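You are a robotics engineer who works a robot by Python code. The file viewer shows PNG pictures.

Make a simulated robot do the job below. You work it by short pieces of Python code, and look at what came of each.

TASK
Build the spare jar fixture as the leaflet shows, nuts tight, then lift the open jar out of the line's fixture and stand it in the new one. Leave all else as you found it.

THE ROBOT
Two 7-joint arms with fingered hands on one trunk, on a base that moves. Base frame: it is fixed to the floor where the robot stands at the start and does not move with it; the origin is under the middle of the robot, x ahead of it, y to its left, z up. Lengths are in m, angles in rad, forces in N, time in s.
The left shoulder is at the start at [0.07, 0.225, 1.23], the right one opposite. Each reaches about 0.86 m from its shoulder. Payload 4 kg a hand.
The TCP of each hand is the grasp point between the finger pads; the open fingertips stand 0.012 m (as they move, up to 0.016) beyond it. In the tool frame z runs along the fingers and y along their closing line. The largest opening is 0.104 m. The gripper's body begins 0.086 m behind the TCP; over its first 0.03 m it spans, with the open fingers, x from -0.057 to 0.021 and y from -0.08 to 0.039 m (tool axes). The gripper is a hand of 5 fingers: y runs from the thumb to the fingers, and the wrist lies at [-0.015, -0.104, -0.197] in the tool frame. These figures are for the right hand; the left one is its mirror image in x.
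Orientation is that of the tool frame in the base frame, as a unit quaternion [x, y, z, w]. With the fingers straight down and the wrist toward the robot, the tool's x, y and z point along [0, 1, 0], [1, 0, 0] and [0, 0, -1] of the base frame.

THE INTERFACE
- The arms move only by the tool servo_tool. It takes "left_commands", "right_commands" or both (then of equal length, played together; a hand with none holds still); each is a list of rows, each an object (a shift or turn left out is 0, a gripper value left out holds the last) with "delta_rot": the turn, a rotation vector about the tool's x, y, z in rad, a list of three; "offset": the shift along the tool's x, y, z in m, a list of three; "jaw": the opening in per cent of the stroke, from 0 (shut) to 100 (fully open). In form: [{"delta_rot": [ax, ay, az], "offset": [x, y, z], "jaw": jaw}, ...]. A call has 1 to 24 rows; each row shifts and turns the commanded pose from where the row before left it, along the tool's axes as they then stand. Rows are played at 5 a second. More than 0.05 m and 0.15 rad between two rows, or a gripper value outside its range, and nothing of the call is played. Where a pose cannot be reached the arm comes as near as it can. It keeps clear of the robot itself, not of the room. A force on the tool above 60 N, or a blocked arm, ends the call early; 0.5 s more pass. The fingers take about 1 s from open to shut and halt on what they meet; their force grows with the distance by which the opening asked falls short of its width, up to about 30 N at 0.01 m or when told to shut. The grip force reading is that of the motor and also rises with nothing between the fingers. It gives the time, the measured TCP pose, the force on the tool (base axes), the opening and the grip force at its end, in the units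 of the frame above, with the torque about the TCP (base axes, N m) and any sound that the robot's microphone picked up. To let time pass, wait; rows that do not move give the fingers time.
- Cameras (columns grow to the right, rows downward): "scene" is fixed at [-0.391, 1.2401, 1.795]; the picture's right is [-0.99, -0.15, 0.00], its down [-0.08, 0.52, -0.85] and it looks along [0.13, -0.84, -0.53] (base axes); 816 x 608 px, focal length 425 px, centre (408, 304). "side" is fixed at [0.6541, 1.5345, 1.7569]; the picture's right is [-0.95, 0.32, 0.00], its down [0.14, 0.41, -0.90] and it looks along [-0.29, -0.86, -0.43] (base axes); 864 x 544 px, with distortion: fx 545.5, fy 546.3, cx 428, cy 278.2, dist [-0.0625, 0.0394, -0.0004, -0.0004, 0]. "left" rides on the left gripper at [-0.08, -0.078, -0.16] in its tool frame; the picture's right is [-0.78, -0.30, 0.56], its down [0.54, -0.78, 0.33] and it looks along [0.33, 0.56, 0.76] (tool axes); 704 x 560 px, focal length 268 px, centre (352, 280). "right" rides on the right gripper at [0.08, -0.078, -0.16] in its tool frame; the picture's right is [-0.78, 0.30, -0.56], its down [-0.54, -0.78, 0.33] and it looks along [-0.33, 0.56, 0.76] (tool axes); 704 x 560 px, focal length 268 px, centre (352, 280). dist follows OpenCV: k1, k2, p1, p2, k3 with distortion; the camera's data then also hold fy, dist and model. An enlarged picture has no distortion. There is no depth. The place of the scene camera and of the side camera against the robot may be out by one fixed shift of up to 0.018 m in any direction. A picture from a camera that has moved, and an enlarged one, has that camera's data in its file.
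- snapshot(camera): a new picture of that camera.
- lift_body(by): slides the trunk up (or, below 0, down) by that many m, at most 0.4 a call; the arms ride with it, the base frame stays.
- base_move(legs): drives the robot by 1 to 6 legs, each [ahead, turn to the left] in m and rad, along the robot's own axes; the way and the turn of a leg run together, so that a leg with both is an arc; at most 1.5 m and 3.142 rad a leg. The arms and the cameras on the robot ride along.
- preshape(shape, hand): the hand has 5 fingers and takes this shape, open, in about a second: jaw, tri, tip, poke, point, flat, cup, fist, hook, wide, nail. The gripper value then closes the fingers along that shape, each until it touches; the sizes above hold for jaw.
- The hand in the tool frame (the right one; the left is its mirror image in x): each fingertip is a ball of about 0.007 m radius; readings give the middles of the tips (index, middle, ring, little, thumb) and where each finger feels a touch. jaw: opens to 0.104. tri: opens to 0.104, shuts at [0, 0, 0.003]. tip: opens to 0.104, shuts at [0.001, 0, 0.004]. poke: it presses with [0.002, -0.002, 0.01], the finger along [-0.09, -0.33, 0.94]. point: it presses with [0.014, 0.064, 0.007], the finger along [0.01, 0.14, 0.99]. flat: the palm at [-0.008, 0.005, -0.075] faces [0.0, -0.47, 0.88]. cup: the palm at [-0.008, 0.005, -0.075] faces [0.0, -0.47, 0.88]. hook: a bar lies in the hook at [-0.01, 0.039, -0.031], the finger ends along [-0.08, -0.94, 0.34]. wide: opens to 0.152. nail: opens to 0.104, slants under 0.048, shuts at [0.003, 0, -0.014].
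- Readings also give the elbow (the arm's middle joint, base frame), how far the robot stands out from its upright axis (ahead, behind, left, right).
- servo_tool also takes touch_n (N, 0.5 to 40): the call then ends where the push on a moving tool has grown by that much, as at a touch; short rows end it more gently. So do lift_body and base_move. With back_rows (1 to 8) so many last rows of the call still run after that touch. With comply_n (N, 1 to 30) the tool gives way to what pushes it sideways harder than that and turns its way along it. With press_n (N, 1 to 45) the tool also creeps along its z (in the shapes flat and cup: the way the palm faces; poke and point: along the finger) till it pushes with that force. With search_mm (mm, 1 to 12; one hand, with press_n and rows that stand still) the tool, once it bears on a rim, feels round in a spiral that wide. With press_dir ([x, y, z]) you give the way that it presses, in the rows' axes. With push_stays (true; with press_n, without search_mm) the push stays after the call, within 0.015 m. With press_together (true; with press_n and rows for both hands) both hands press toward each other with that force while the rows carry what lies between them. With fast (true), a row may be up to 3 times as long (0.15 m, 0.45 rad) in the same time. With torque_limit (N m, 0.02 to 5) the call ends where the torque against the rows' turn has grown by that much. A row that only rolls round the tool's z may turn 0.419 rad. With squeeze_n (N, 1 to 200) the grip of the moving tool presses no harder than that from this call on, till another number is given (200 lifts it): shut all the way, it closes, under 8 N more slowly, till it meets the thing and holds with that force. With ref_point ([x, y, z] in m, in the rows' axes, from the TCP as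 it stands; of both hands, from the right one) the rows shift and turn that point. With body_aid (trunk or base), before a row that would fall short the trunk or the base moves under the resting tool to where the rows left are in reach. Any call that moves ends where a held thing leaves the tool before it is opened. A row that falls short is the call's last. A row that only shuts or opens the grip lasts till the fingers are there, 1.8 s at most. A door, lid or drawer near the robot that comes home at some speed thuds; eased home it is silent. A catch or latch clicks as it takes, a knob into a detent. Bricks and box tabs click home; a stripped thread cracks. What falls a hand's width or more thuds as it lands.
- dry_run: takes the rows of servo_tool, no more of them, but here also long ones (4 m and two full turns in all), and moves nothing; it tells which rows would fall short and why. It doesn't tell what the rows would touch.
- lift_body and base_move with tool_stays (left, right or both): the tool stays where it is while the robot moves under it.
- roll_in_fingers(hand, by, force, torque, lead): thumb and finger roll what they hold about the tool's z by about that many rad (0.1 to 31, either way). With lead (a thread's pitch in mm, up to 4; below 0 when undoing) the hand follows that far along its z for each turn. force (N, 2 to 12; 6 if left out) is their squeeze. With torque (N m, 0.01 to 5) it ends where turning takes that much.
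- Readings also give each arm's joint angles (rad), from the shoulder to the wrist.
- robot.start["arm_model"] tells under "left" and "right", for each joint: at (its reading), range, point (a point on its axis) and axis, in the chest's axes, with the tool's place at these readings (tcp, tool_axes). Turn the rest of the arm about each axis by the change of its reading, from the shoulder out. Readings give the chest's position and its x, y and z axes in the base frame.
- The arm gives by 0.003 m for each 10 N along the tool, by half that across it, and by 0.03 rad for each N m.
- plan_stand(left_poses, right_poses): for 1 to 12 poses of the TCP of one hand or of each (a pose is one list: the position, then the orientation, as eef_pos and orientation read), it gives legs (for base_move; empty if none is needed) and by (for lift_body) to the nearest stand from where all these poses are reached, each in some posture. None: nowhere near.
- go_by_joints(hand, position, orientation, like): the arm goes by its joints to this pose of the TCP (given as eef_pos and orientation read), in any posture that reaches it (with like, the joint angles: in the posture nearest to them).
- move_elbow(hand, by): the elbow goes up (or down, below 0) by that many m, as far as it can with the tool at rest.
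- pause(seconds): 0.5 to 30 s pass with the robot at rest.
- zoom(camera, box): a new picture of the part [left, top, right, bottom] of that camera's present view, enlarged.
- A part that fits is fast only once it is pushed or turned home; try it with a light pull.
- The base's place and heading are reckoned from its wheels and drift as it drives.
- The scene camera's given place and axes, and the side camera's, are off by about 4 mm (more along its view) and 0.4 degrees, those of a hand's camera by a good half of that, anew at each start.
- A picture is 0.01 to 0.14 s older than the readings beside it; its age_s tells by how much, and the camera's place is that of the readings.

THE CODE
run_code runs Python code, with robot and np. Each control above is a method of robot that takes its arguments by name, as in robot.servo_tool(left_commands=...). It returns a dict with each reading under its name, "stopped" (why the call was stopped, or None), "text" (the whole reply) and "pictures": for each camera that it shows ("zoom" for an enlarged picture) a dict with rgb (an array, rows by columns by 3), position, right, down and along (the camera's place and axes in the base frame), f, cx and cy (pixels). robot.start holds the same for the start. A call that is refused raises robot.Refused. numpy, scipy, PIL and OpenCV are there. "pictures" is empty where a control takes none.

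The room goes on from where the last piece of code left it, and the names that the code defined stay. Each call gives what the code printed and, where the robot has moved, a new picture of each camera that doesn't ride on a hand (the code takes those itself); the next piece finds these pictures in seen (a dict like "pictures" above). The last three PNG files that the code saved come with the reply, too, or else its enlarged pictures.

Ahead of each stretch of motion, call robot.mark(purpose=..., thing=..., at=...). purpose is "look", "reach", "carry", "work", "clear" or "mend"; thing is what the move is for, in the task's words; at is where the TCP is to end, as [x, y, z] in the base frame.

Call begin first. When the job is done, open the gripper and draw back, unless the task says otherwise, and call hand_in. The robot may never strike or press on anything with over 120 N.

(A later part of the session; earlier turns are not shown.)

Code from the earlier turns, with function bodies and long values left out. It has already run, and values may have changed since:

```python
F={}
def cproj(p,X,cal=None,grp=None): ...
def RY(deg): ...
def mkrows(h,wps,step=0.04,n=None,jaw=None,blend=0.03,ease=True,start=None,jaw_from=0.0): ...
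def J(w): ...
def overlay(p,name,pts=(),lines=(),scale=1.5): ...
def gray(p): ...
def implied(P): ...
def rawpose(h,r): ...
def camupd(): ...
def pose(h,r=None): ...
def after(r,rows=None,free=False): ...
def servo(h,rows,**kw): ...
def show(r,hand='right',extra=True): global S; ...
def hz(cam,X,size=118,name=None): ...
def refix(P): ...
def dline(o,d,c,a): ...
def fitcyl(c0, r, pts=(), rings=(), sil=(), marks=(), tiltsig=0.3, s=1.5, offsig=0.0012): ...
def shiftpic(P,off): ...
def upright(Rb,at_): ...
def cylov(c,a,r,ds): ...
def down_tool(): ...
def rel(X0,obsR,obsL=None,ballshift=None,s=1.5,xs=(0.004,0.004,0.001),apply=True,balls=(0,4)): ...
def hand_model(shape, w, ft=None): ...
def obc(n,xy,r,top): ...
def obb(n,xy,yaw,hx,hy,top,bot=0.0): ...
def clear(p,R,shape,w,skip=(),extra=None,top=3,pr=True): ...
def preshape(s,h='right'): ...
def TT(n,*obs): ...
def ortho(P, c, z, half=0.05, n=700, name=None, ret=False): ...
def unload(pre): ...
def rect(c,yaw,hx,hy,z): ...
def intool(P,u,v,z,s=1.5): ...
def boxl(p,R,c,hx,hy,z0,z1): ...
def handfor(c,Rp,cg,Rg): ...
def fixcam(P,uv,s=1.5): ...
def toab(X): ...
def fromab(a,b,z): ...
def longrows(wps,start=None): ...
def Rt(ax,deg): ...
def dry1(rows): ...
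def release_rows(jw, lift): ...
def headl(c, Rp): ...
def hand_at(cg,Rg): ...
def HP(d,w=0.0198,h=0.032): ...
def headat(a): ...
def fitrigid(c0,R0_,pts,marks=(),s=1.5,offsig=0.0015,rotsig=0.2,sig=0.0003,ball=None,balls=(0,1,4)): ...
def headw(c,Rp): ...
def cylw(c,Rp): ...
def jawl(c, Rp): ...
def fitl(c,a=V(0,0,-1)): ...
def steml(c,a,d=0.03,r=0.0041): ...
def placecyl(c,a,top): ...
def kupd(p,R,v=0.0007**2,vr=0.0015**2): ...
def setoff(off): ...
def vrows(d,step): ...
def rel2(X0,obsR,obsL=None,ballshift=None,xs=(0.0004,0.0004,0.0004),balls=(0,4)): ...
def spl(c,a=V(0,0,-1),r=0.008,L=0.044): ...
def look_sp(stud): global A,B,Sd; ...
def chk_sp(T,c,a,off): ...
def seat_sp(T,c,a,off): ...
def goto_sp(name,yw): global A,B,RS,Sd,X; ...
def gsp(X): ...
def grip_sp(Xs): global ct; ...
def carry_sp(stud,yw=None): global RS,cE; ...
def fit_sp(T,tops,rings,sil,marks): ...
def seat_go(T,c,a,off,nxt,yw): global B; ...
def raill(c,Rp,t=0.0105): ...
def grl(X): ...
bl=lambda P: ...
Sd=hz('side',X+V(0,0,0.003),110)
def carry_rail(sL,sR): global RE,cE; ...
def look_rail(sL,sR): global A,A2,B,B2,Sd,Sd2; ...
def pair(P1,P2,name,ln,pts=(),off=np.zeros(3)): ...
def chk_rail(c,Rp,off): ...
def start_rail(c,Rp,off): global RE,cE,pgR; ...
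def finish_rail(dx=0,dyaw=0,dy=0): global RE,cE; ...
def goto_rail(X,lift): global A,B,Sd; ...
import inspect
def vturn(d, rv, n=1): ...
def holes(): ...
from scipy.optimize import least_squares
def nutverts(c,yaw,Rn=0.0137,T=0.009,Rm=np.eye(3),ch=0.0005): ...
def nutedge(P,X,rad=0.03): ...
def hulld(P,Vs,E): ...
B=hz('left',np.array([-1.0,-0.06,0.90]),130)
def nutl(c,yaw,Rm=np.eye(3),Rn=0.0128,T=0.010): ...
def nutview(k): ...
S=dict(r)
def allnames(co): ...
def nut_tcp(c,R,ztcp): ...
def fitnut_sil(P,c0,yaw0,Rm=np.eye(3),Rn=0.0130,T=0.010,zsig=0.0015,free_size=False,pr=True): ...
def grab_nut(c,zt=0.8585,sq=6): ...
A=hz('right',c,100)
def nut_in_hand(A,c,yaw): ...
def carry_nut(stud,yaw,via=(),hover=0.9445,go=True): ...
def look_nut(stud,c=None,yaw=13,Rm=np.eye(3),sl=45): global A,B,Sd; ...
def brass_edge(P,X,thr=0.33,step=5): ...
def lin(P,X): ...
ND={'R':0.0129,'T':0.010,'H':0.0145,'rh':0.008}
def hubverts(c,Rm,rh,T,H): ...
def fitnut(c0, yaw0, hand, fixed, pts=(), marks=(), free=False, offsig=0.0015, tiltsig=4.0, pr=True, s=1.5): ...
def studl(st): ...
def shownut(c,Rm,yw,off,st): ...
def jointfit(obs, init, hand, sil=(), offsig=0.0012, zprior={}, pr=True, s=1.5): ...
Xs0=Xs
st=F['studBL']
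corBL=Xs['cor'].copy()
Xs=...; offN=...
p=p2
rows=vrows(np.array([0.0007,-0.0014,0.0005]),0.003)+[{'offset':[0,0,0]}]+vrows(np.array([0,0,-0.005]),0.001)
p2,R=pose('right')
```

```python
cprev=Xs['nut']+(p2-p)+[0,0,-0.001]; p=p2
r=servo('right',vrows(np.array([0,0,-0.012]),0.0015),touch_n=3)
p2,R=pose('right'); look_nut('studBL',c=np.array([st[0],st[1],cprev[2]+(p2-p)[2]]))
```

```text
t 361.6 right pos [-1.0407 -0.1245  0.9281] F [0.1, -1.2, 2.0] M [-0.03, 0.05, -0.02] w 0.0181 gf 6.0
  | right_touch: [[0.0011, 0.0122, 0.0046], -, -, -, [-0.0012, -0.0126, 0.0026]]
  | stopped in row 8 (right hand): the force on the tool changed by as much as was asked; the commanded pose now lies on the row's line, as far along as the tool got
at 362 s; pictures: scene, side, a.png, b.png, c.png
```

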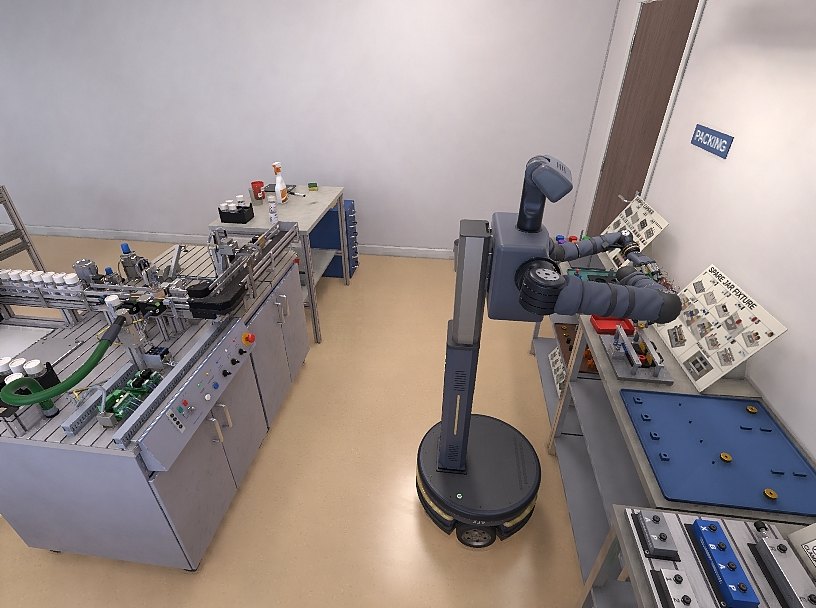

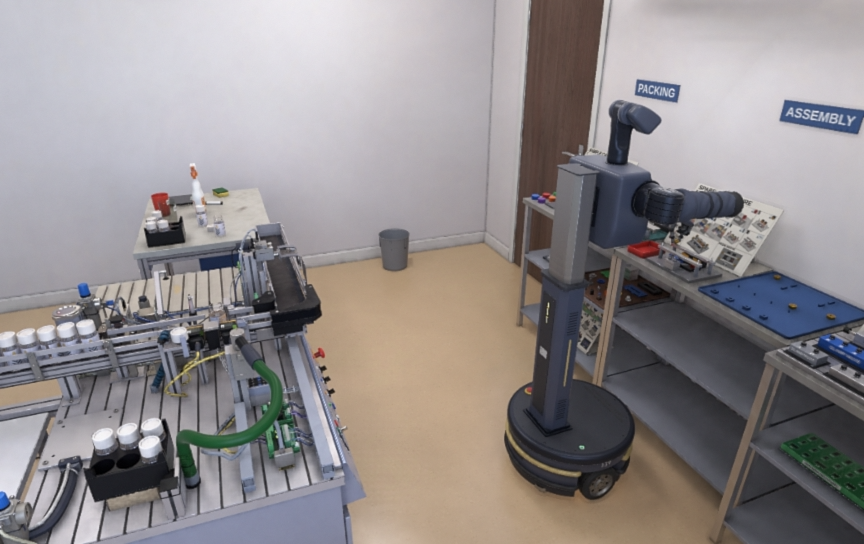

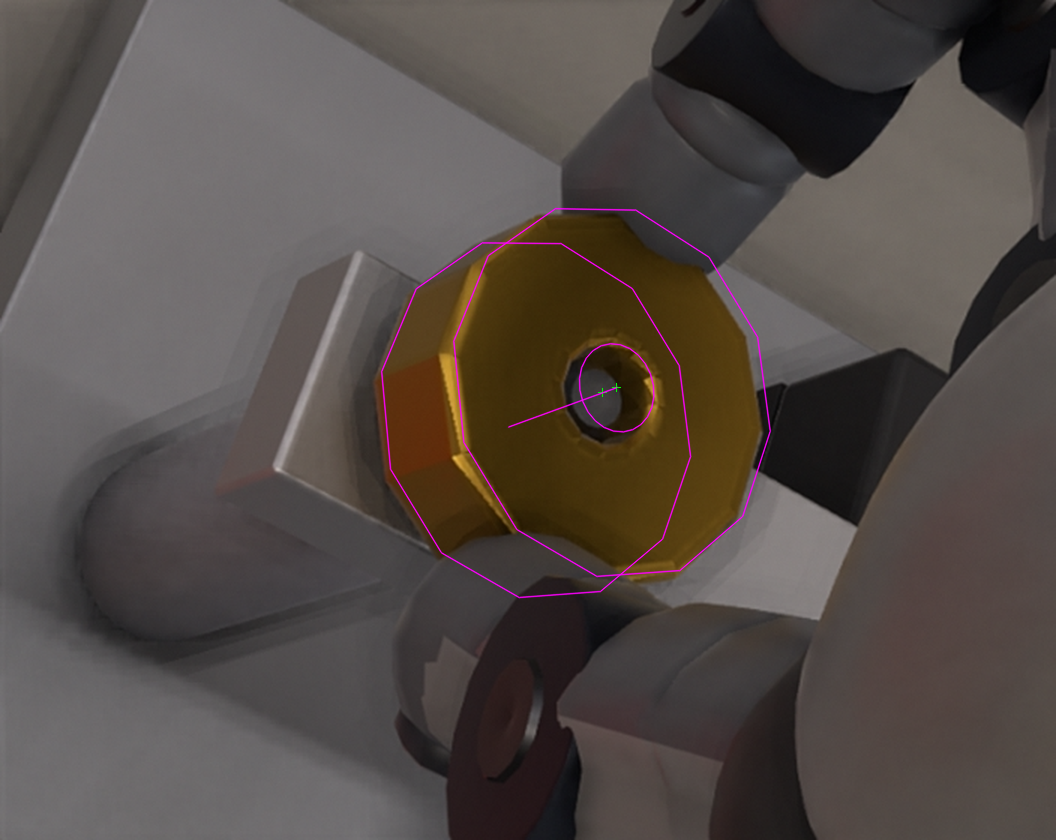

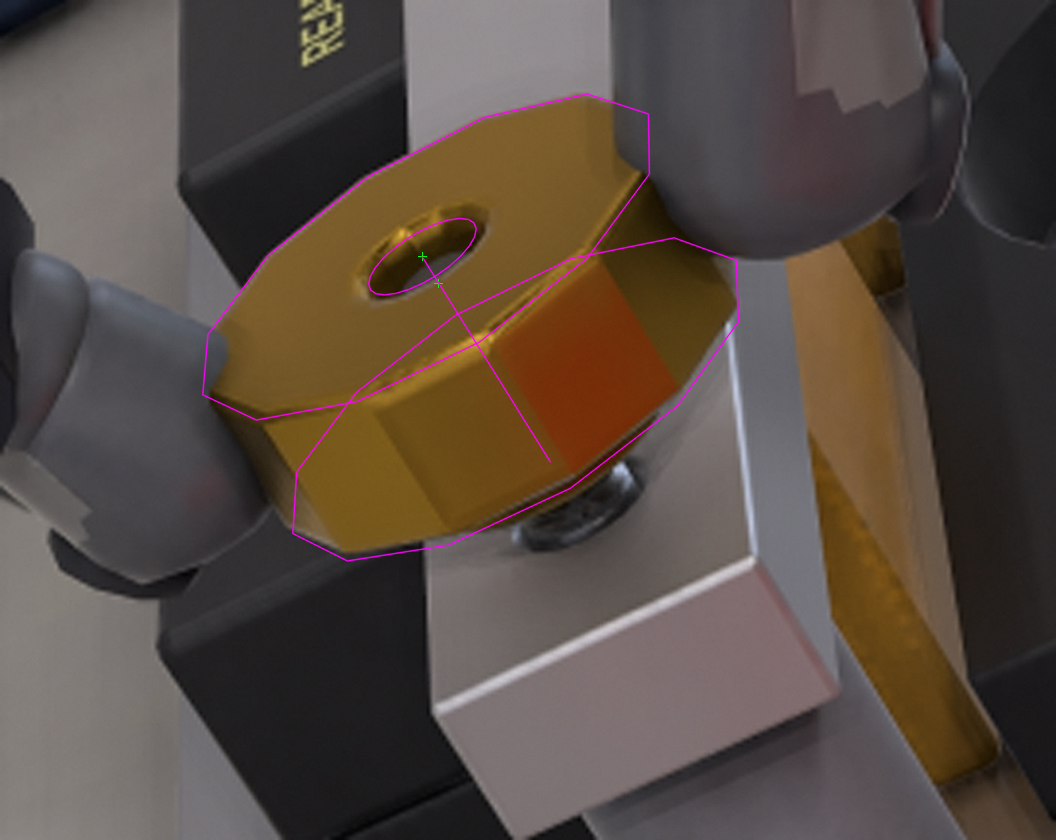

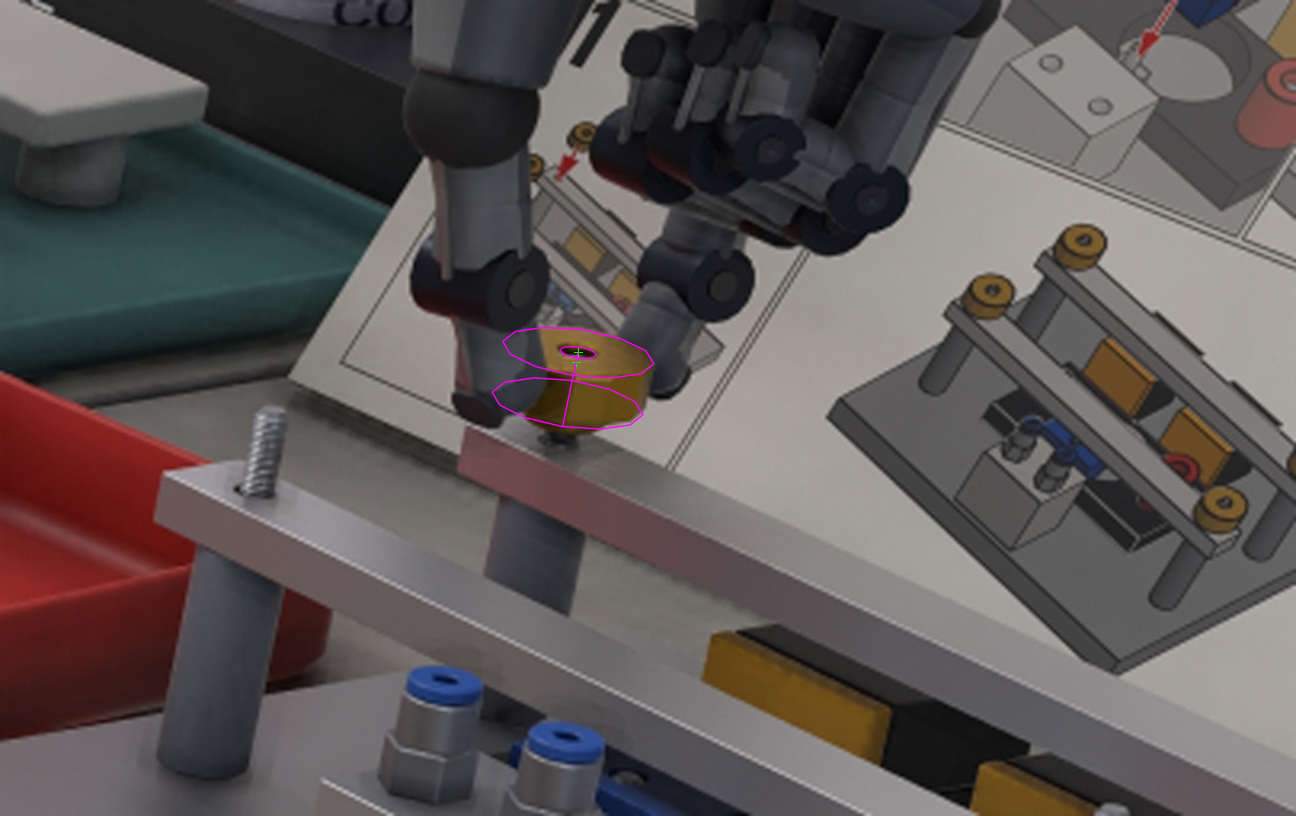

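```python
robot.mark(purpose='work',thing='thumb nut',at=[-1.0407,-0.1245,0.9245])
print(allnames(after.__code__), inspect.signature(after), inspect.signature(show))
def roll(**kw):
    r=robot.roll_in_fingers(hand='right',**kw)
    print(r['text'][:1800])
    return r
r=roll(by=6.3,force=6,lead=1.0)
```

```text
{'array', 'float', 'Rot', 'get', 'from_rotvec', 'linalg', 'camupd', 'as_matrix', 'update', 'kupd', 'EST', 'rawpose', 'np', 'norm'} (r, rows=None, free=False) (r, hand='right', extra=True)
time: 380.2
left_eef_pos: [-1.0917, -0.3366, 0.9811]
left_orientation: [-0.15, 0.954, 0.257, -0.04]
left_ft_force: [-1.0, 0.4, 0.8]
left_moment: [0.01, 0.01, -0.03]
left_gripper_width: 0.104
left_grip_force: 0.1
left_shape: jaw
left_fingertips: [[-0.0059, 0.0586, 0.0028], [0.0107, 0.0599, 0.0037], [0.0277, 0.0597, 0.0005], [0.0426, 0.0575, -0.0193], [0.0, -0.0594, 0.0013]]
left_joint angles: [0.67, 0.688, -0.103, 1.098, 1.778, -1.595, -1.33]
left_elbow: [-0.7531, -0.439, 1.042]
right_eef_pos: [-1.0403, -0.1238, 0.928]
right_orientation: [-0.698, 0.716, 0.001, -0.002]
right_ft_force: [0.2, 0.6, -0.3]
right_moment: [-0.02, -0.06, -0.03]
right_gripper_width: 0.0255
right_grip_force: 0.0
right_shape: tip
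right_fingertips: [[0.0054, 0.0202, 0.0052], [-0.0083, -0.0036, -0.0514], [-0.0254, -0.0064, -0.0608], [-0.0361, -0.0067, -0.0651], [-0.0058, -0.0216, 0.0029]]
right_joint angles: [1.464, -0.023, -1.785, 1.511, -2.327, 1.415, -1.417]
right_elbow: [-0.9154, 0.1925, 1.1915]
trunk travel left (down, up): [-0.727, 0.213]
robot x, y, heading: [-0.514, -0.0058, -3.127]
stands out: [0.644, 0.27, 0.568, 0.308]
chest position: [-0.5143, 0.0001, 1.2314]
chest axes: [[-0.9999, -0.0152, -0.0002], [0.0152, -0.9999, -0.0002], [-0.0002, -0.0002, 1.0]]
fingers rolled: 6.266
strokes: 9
at 380 s; pictures: scene, side
```

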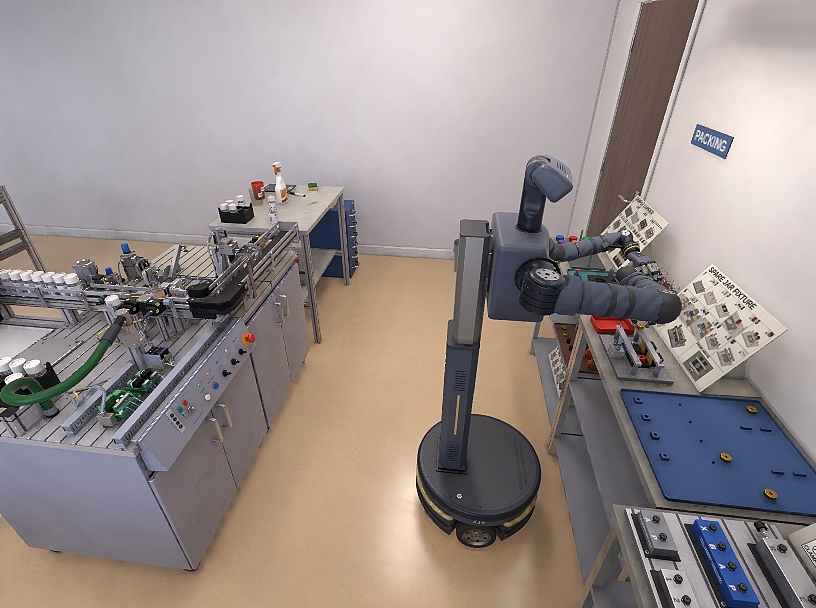

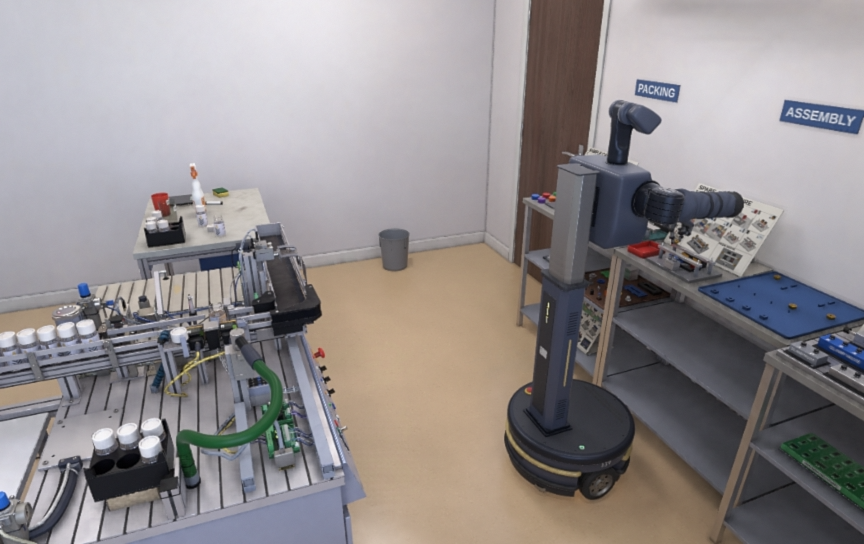

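```python
after(r); print(r['text'][1300:]); print([k for k in r if k not in ('pictures','text')])
Bprev=B
look_nut('studBL',c=np.array([st[0],st[1],0.9282]))
```

```text
['stopped', 'time', 'left_eef_pos', 'left_orientation', 'left_ft_force', 'left_moment', 'left_gripper_width', 'left_grip_force', 'left_shape', 'left_fingertips', 'left_joint angles', 'left_elbow', 'right_eef_pos', 'right_orientation', 'right_ft_force', 'right_moment', 'right_gripper_width', 'right_grip_force', 'right_shape', 'right_fingertips', 'right_joint angles', 'right_elbow', 'trunk travel left (down, up)', 'robot x, y, heading', 'stands out', 'chest position', 'chest axes', 'fingers rolled', 'strokes']
at 380 s; pictures: a.png, b.png, c.png
```

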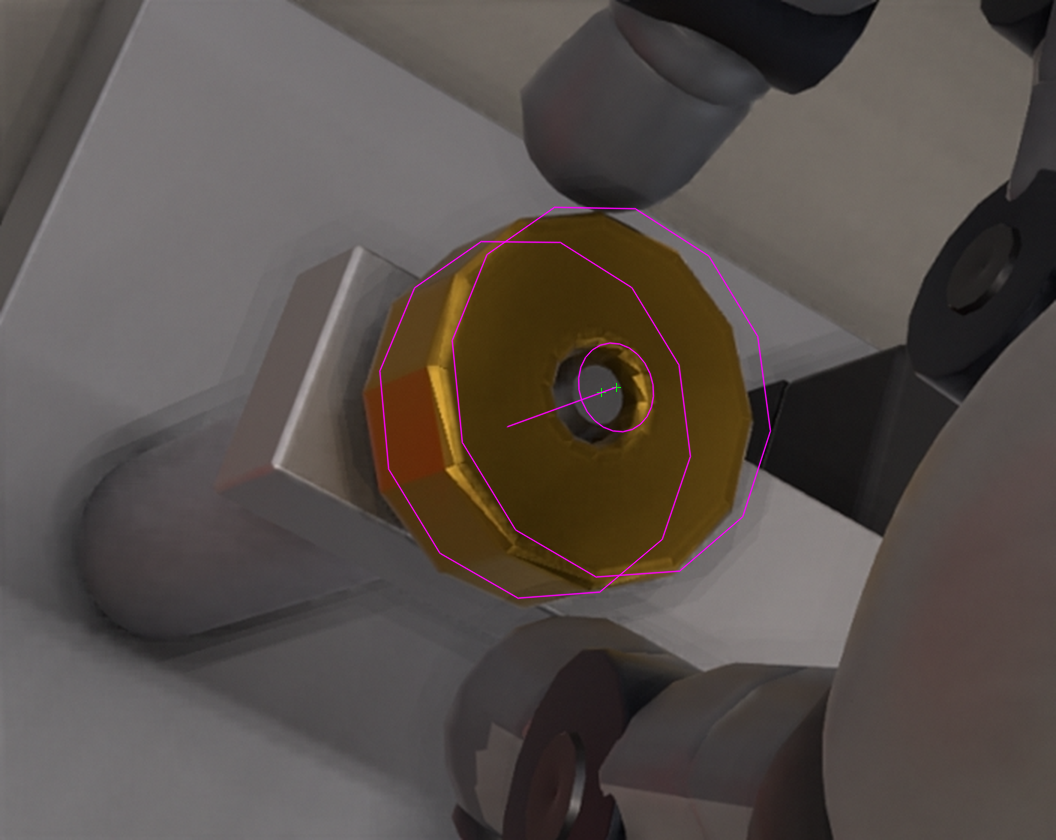

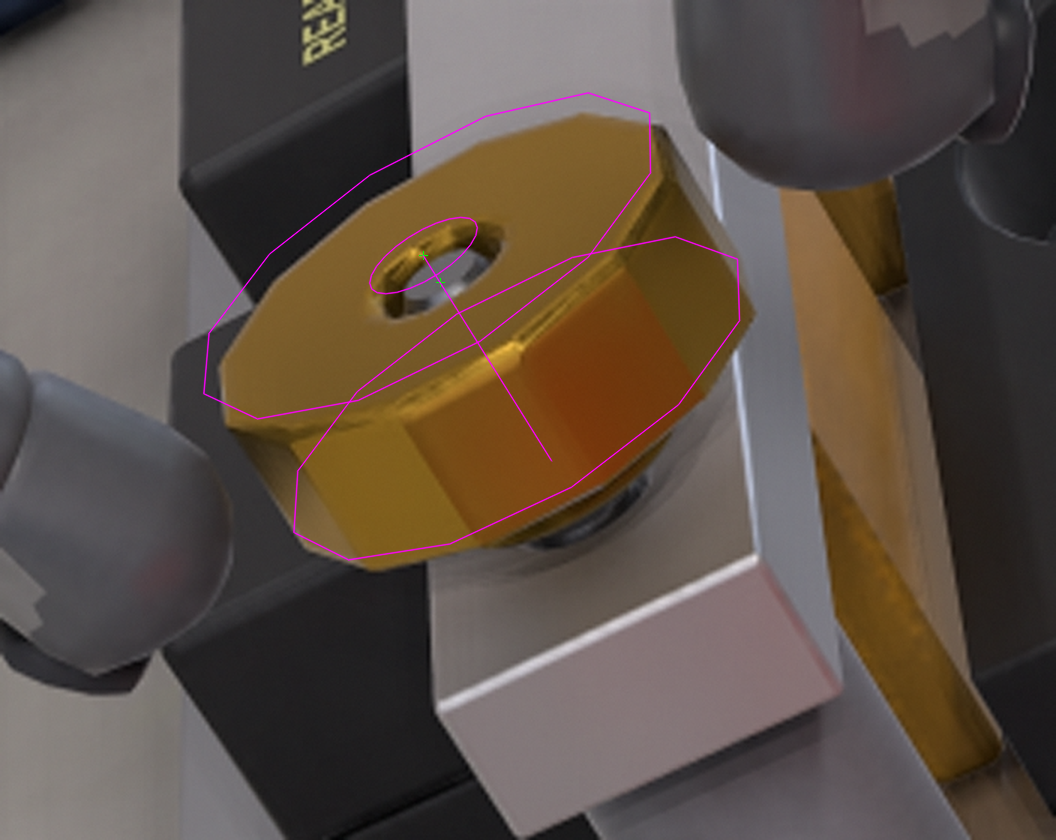

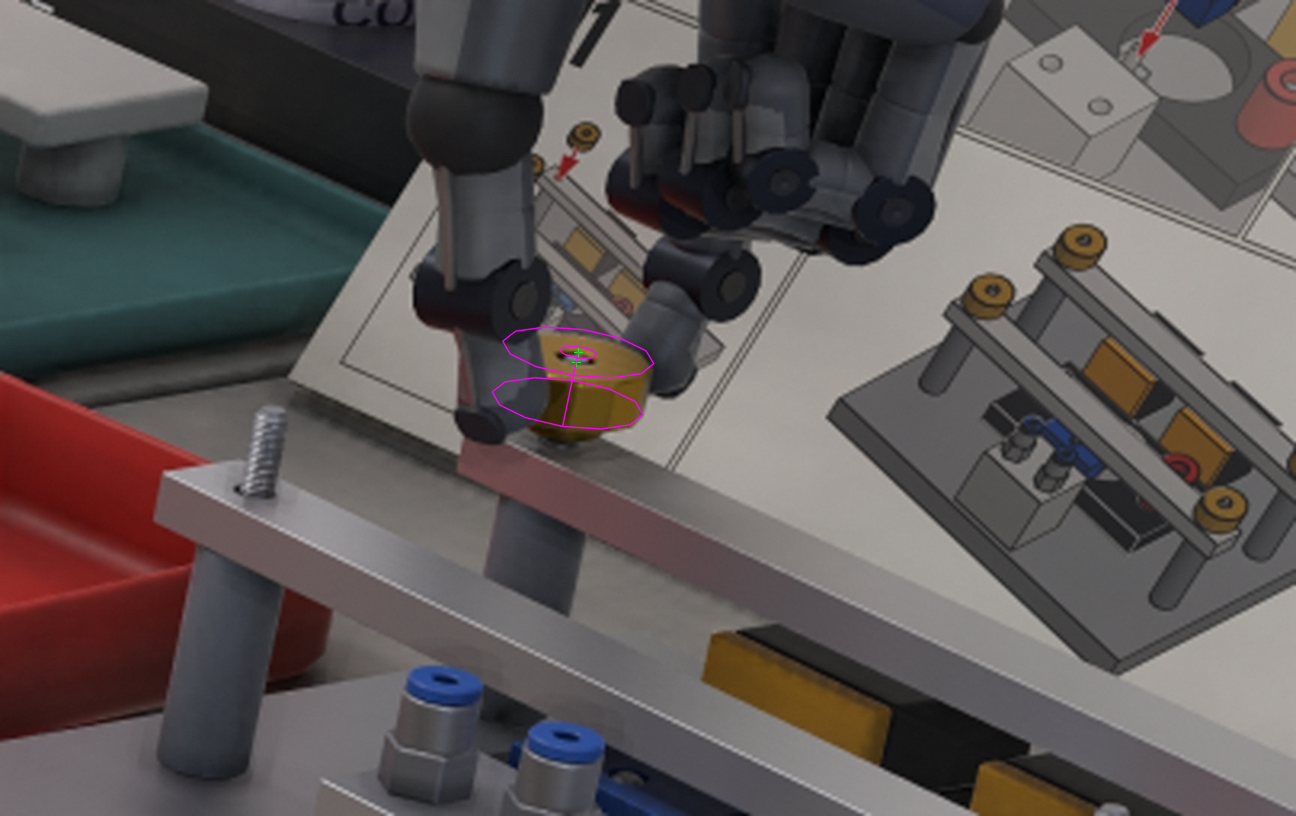

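```python
def roll(**kw):
    r=robot.roll_in_fingers(hand='right',**kw)
    after(r)
    print({k:r[k] for k in r if k not in ('pictures','text') and not k.startswith('left') and k not in ('trunk travel left (down, up)','stands out','chest position','chest axes','right_elbow','right_joint angles')})
    print('TEXT TAIL:',r['text'].split('chest axes')[-1][80:])
    return r
r=roll(by=22,force=6,lead=1.0,torque=0.3)
look_nut('studBL',c=np.array([st[0],st[1],0.9247]))
```

```text
{'stopped': None, 'time': 455.1, 'right_eef_pos': [-1.0351, -0.125, 0.9216], 'right_orientation': [-0.409, 0.913, 0.0, 0.002], 'right_ft_force': [-1.0, 1.0, -0.6], 'right_mean force': [0.7, 1.06, -0.31], 'right_moment': [0.0, 0.0, -0.03], 'right_gripper_width': 0.0248, 'right_grip_force': 0.1, 'right_shape': 'tip', 'right_fingertips': [[0.0005, 0.0207, 0.0044], [-0.0083, -0.0017, -0.0581], [-0.0244, -0.0037, -0.066], [-0.0371, -0.0062, -0.0704], [-0.0032, -0.0171, 0.0031]], 'right_touch': [[0.001, 0.0149, 0.0038], None, None, None, [-0.0007, -0.0104, 0.0016]], 'robot x, y, heading': [-0.5141, -0.0058, -3.127], 'fingers rolled': 17.575, 'strokes': 23}
TEXT TAIL: ]]
fingers rolled: 17.575
strokes: 23
at 455 s; pictures: scene, side, a.png, b.png, c.png
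```

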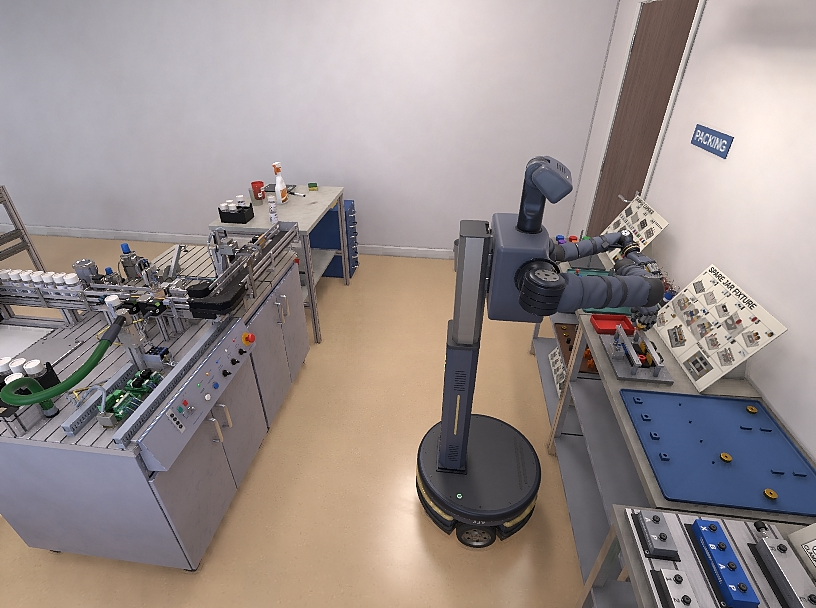

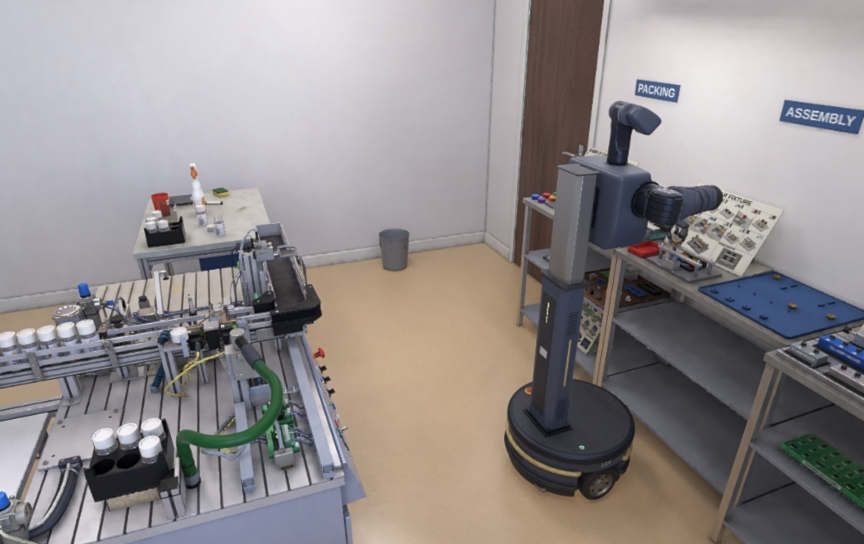

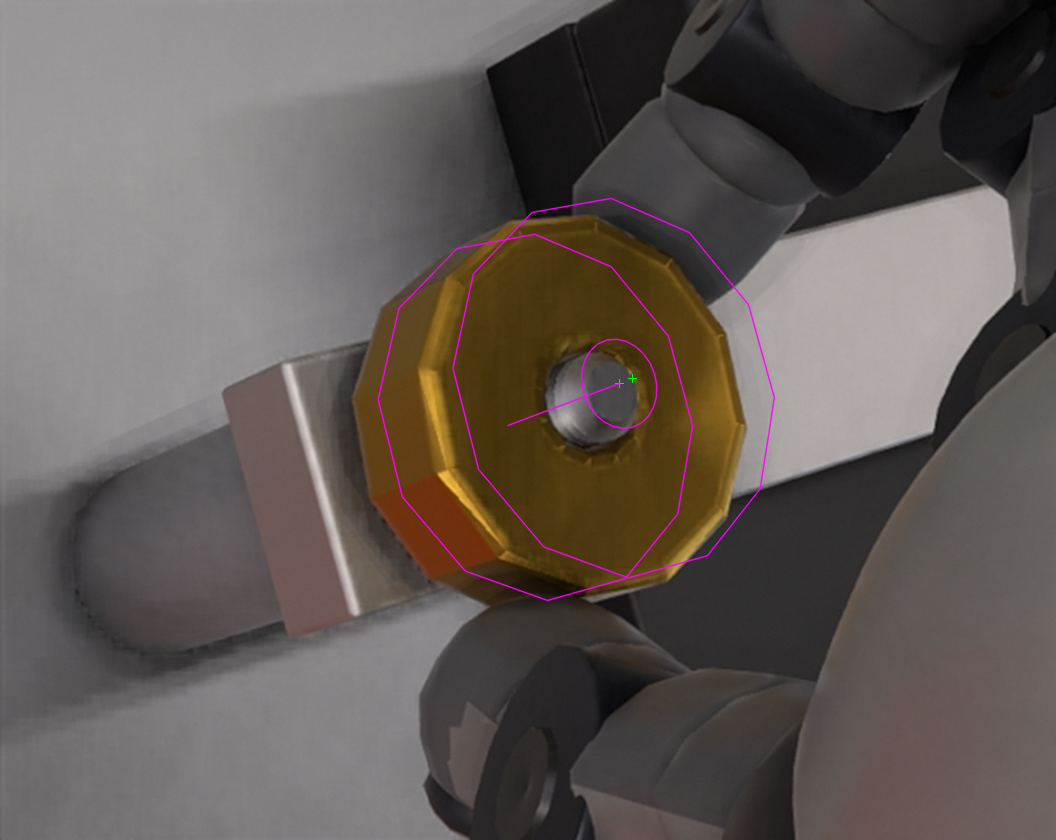

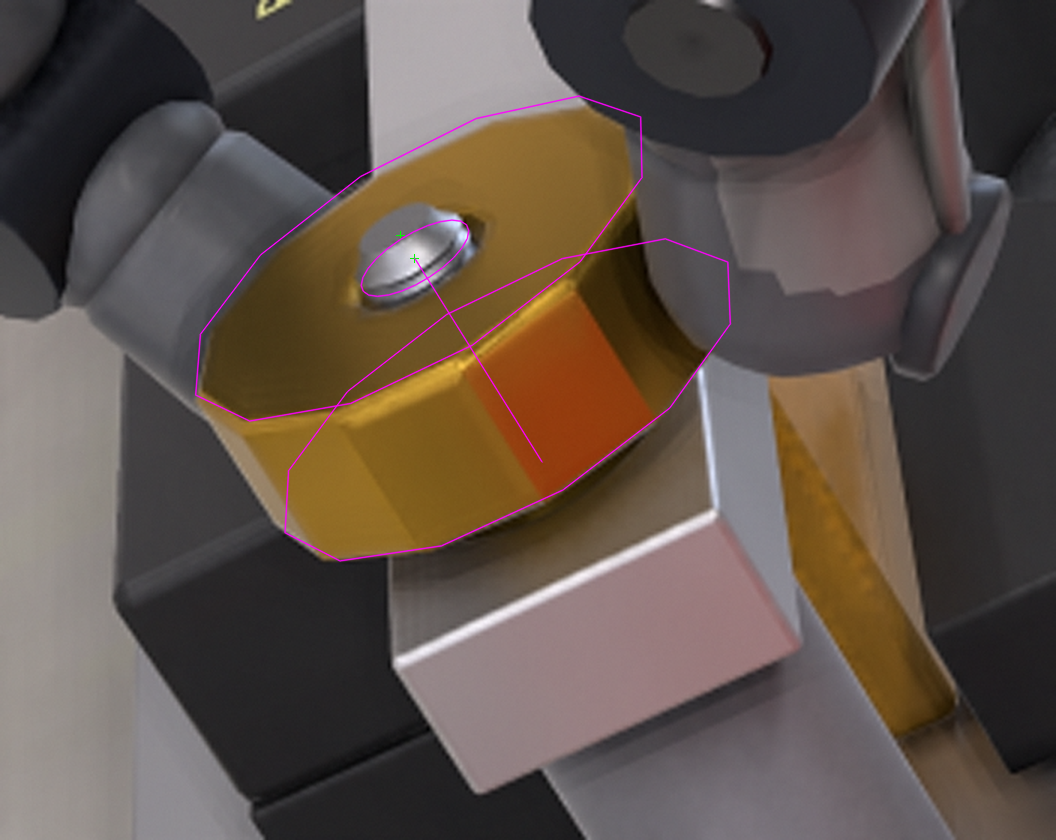

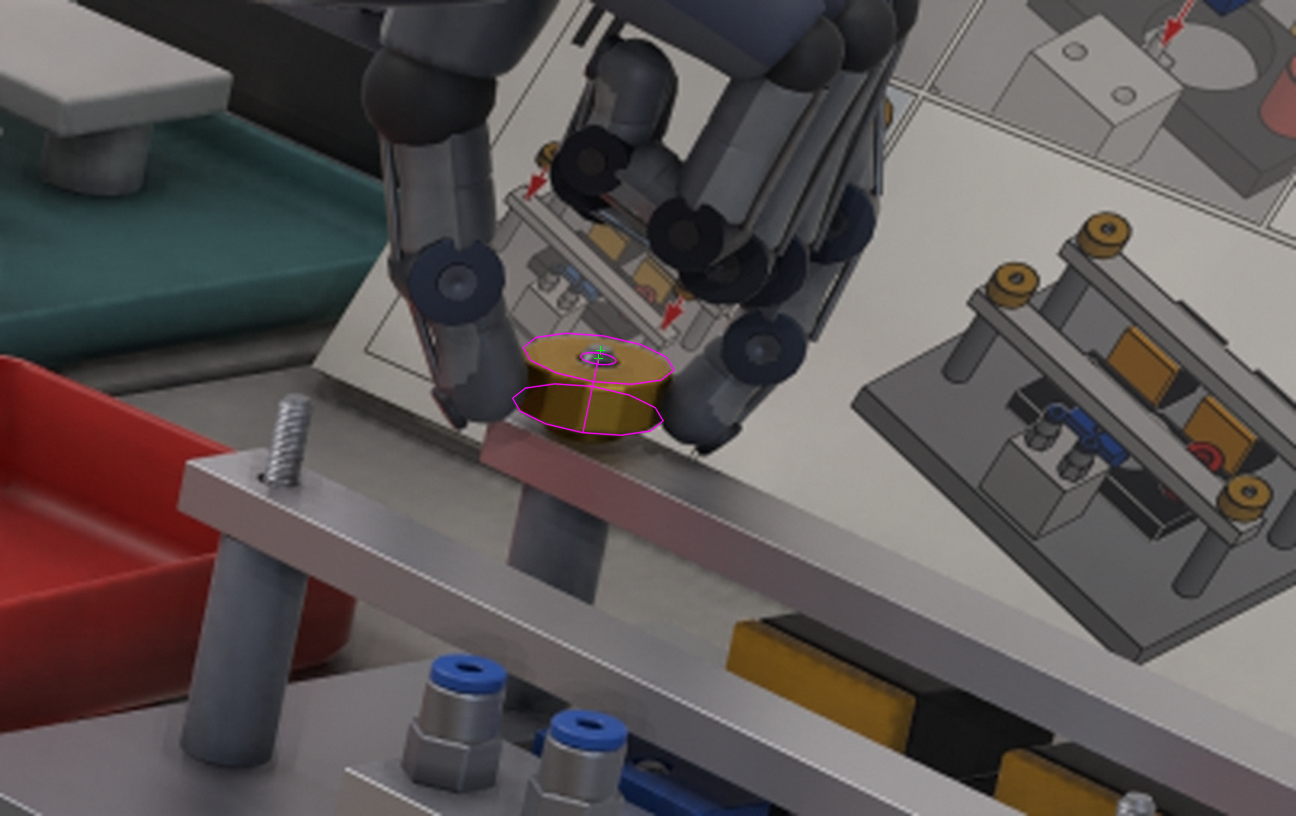

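```python
print(r['text'])
print(np.array(cproj(B,corBL)[:2])*1.5, np.array(cproj(Sd,corBL)[:2])*1.5)
S1=hz('side',np.array([-1.0,-0.03,0.90]),70); overlay(S1,'a.png',[F[k] for k in ('studFL','studFR','studBL','studBR')])
Bq=hz('left',np.array([-1.0,-0.06,0.90]),130); overlay(Bq,'b.png',[F[k] for k in ('studFL','studFR','studBL','studBR')])
print(pose('right'))
```

```text
time: 455.1
left_eef_pos: [-1.0919, -0.3364, 0.981]
left_orientation: [-0.15, 0.954, 0.257, -0.04]
left_ft_force: [-0.3, 0.1, 1.2]
left_mean force: [0.02, -0.1, 0.16]
left_moment: [0.02, -0.01, 0.04]
left_gripper_width: 0.104
left_grip_force: 0.0
left_shape: jaw
left_fingertips: [[-0.0059, 0.0586, 0.0028], [0.0107, 0.0599, 0.0037], [0.0277, 0.0597, 0.0005], [0.0426, 0.0575, -0.0193], [0.0, -0.0594, 0.0013]]
left_joint angles: [0.672, 0.689, -0.101, 1.103, 1.778, -1.595, -1.325]
left_elbow: [-0.7535, -0.4377, 1.0405]
right_eef_pos: [-1.0351, -0.125, 0.9216]
right_orientation: [-0.409, 0.913, 0.0, 0.002]
right_ft_force: [-1.0, 1.0, -0.6]
right_mean force: [0.7, 1.06, -0.31]
right_moment: [0.0, 0.0, -0.03]
right_gripper_width: 0.0248
right_grip_force: 0.1
right_shape: tip
right_fingertips: [[0.0005, 0.0207, 0.0044], [-0.0083, -0.0017, -0.0581], [-0.0244, -0.0037, -0.066], [-0.0371, -0.0062, -0.0704], [-0.0032, -0.0171, 0.0031]]
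right_touch: [[0.001, 0.0149, 0.0038], -, -, -, [-0.0007, -0.0104, 0.0016]]
right_joint angles: [1.48, -0.262, -1.829, 1.183, -2.075, 1.717, -0.918]
right_elbow: [-0.8989, 0.1165, 1.1938]
trunk travel left (down, up): [-0.727, 0.213]
robot x, y, heading: [-0.5141, -0.0058, -3.127]
stands out: [0.644, 0.27, 0.568, 0.308]
chest position: [-0.5145, -0.0006, 1.2295]
chest axes: [[-0.9999, -0.015, -0.0003], [0.015, -0.9999, -0.0001], [-0.0003, -0.0001, 1.0]]
fingers rolled: 17.575
strokes: 23
[710.4866 511.2342] [490.536  411.0391]
(array([-1.0358, -0.1246,  0.9205]), array([[-0.6654, -0.7465,  0.0052],
       [-0.7465,  0.6654,  0.0023],
       [-0.0052, -0.0023, -1.    ]]))
at 455 s; pictures: a.png, b.png
```

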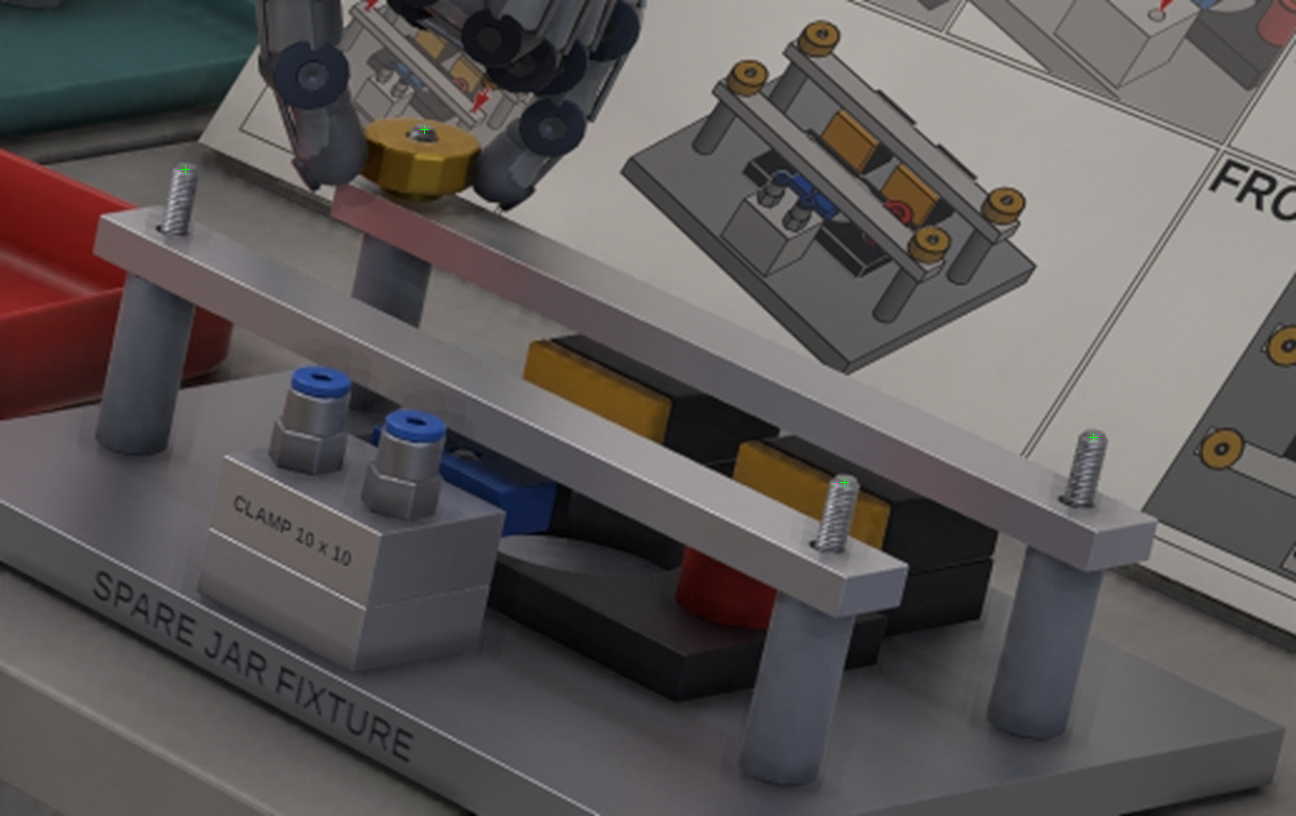

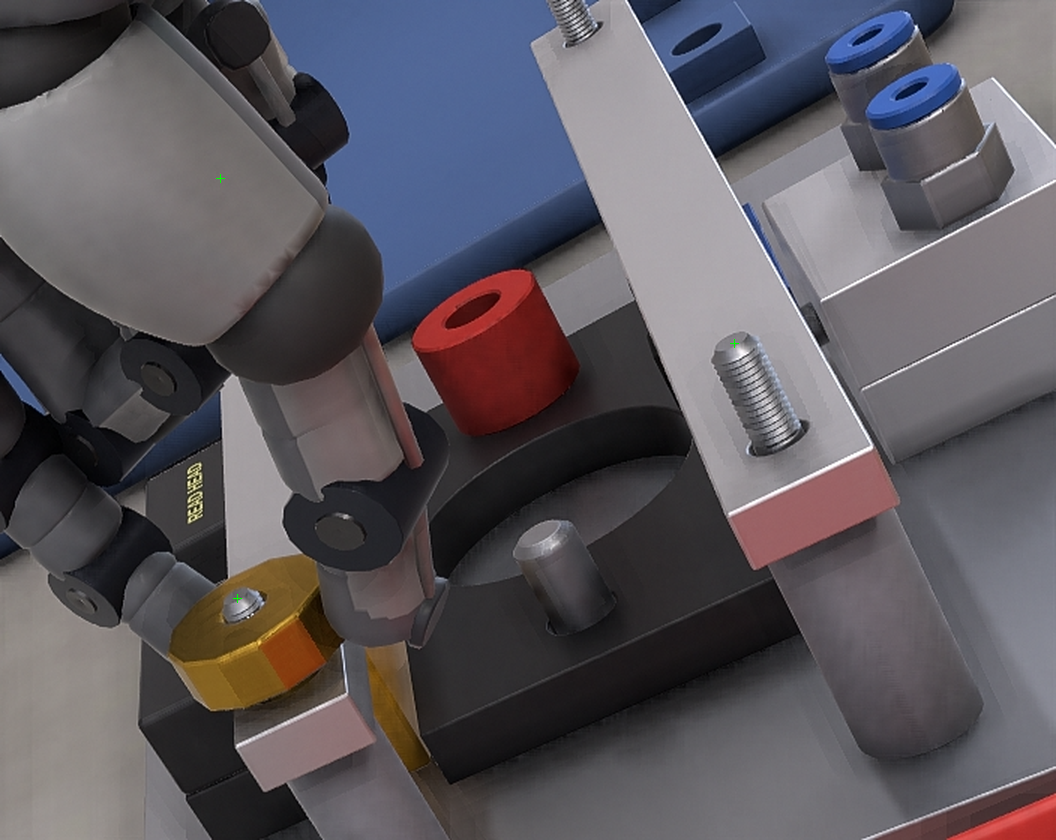

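```python
ND.update(R=0.0127,H=0.0138,rh=0.0072)
def nutyaw(P,c,y0=(0,10,20),sc=1.0):
    E=brass_edge(P,c); k=lin(P,c); best=None
    for y in y0:
        res=lambda q:np.r_[hulld(P,nutverts(c+q[:3]*1e-3,q[3],ND['R'],0.0103,ch=0.0007),E)/k/0.15,q[:3]/0.7]
        o=least_squares(res,[0,0,0,y],loss='cauchy',f_scale=1,jac=lambda q:np.array([(res(q+e*0.05)-res(q-e*0.05))/0.1 for e in np.eye(4)]).T,max_nfev=20)
        if best is None or o.cost<best.cost: best=o
    return best.x[3]%30, c+best.x[:3]*1e-3
cS=np.array([st[0],st[1],0.9243])
print(nutyaw(A,cS), nutyaw(B,cS))
print(S['right_joint angles'], robot.start['arm_model']['right'].keys() if hasattr(robot.start['arm_model']['right'],'keys') else '')
```

```text
(np.float64(9.574093828778606), array([-1.039 , -0.1276,  0.9244])) (np.float64(7.731732200552754), array([-1.0401, -0.1235,  0.9233]))
[1.466, -0.024, -1.784, 1.511, -2.325, 1.417, -1.419] dict_keys(['at', 'range', 'point', 'axis', 'slides', 'tcp', 'tool_axes'])
at 455 s; pictures: none, as the robot has not moved
```

```python
def roll(**kw):
    r=robot.roll_in_fingers(hand='right',**kw)
    after(r); show(r)
    print({k:r[k] for k in r if k not in ('pictures','text') and not k.startswith('left') and not k.startswith('right') and k not in ('trunk travel left (down, up)','stands out','chest position','chest axes')})
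    return r
show(r)
robot.mark(purpose='work',thing='thumb nut',at=[-1.0407,-0.1245,0.924])
Rn=RY(-6.3); g=np.array([-1.0405,-0.1248,0.9238])
rows=[{'jaw':J(0.034)}]+mkrows('right',[(g,Rn)],n=5)
r=servo('right',rows)
look_nut('studBL',c=cS,yaw=8.7)
print(S['right_fingertips'])
```

```text
t 455.1 right pos [-1.0358 -0.1246  0.9205] F [0.7, 1.06, -0.31] M [0.0, 0.0, -0.03] w 0.0248 gf 0.1
  | right_touch: [[0.001, 0.0149, 0.0038], -, -, -, [-0.0007, -0.0104, 0.0016]]
  | fingers rolled: 17.575
  | strokes: 23
t 457.1 right pos [-1.0401 -0.1249  0.9244] F [-0.2, 0.5, -0.1] M [0.04, -0.03, 0.0] w 0.0353 gf 0.0
[[0.0, 0.0248, 0.0035], [-0.0082, -0.0044, -0.0478], [-0.0249, -0.0075, -0.0551], [-0.0365, -0.0086, -0.0618], [-0.0005, -0.0253, 0.0033]]
at 457 s; pictures: scene, side, a.png, b.png, c.png
```

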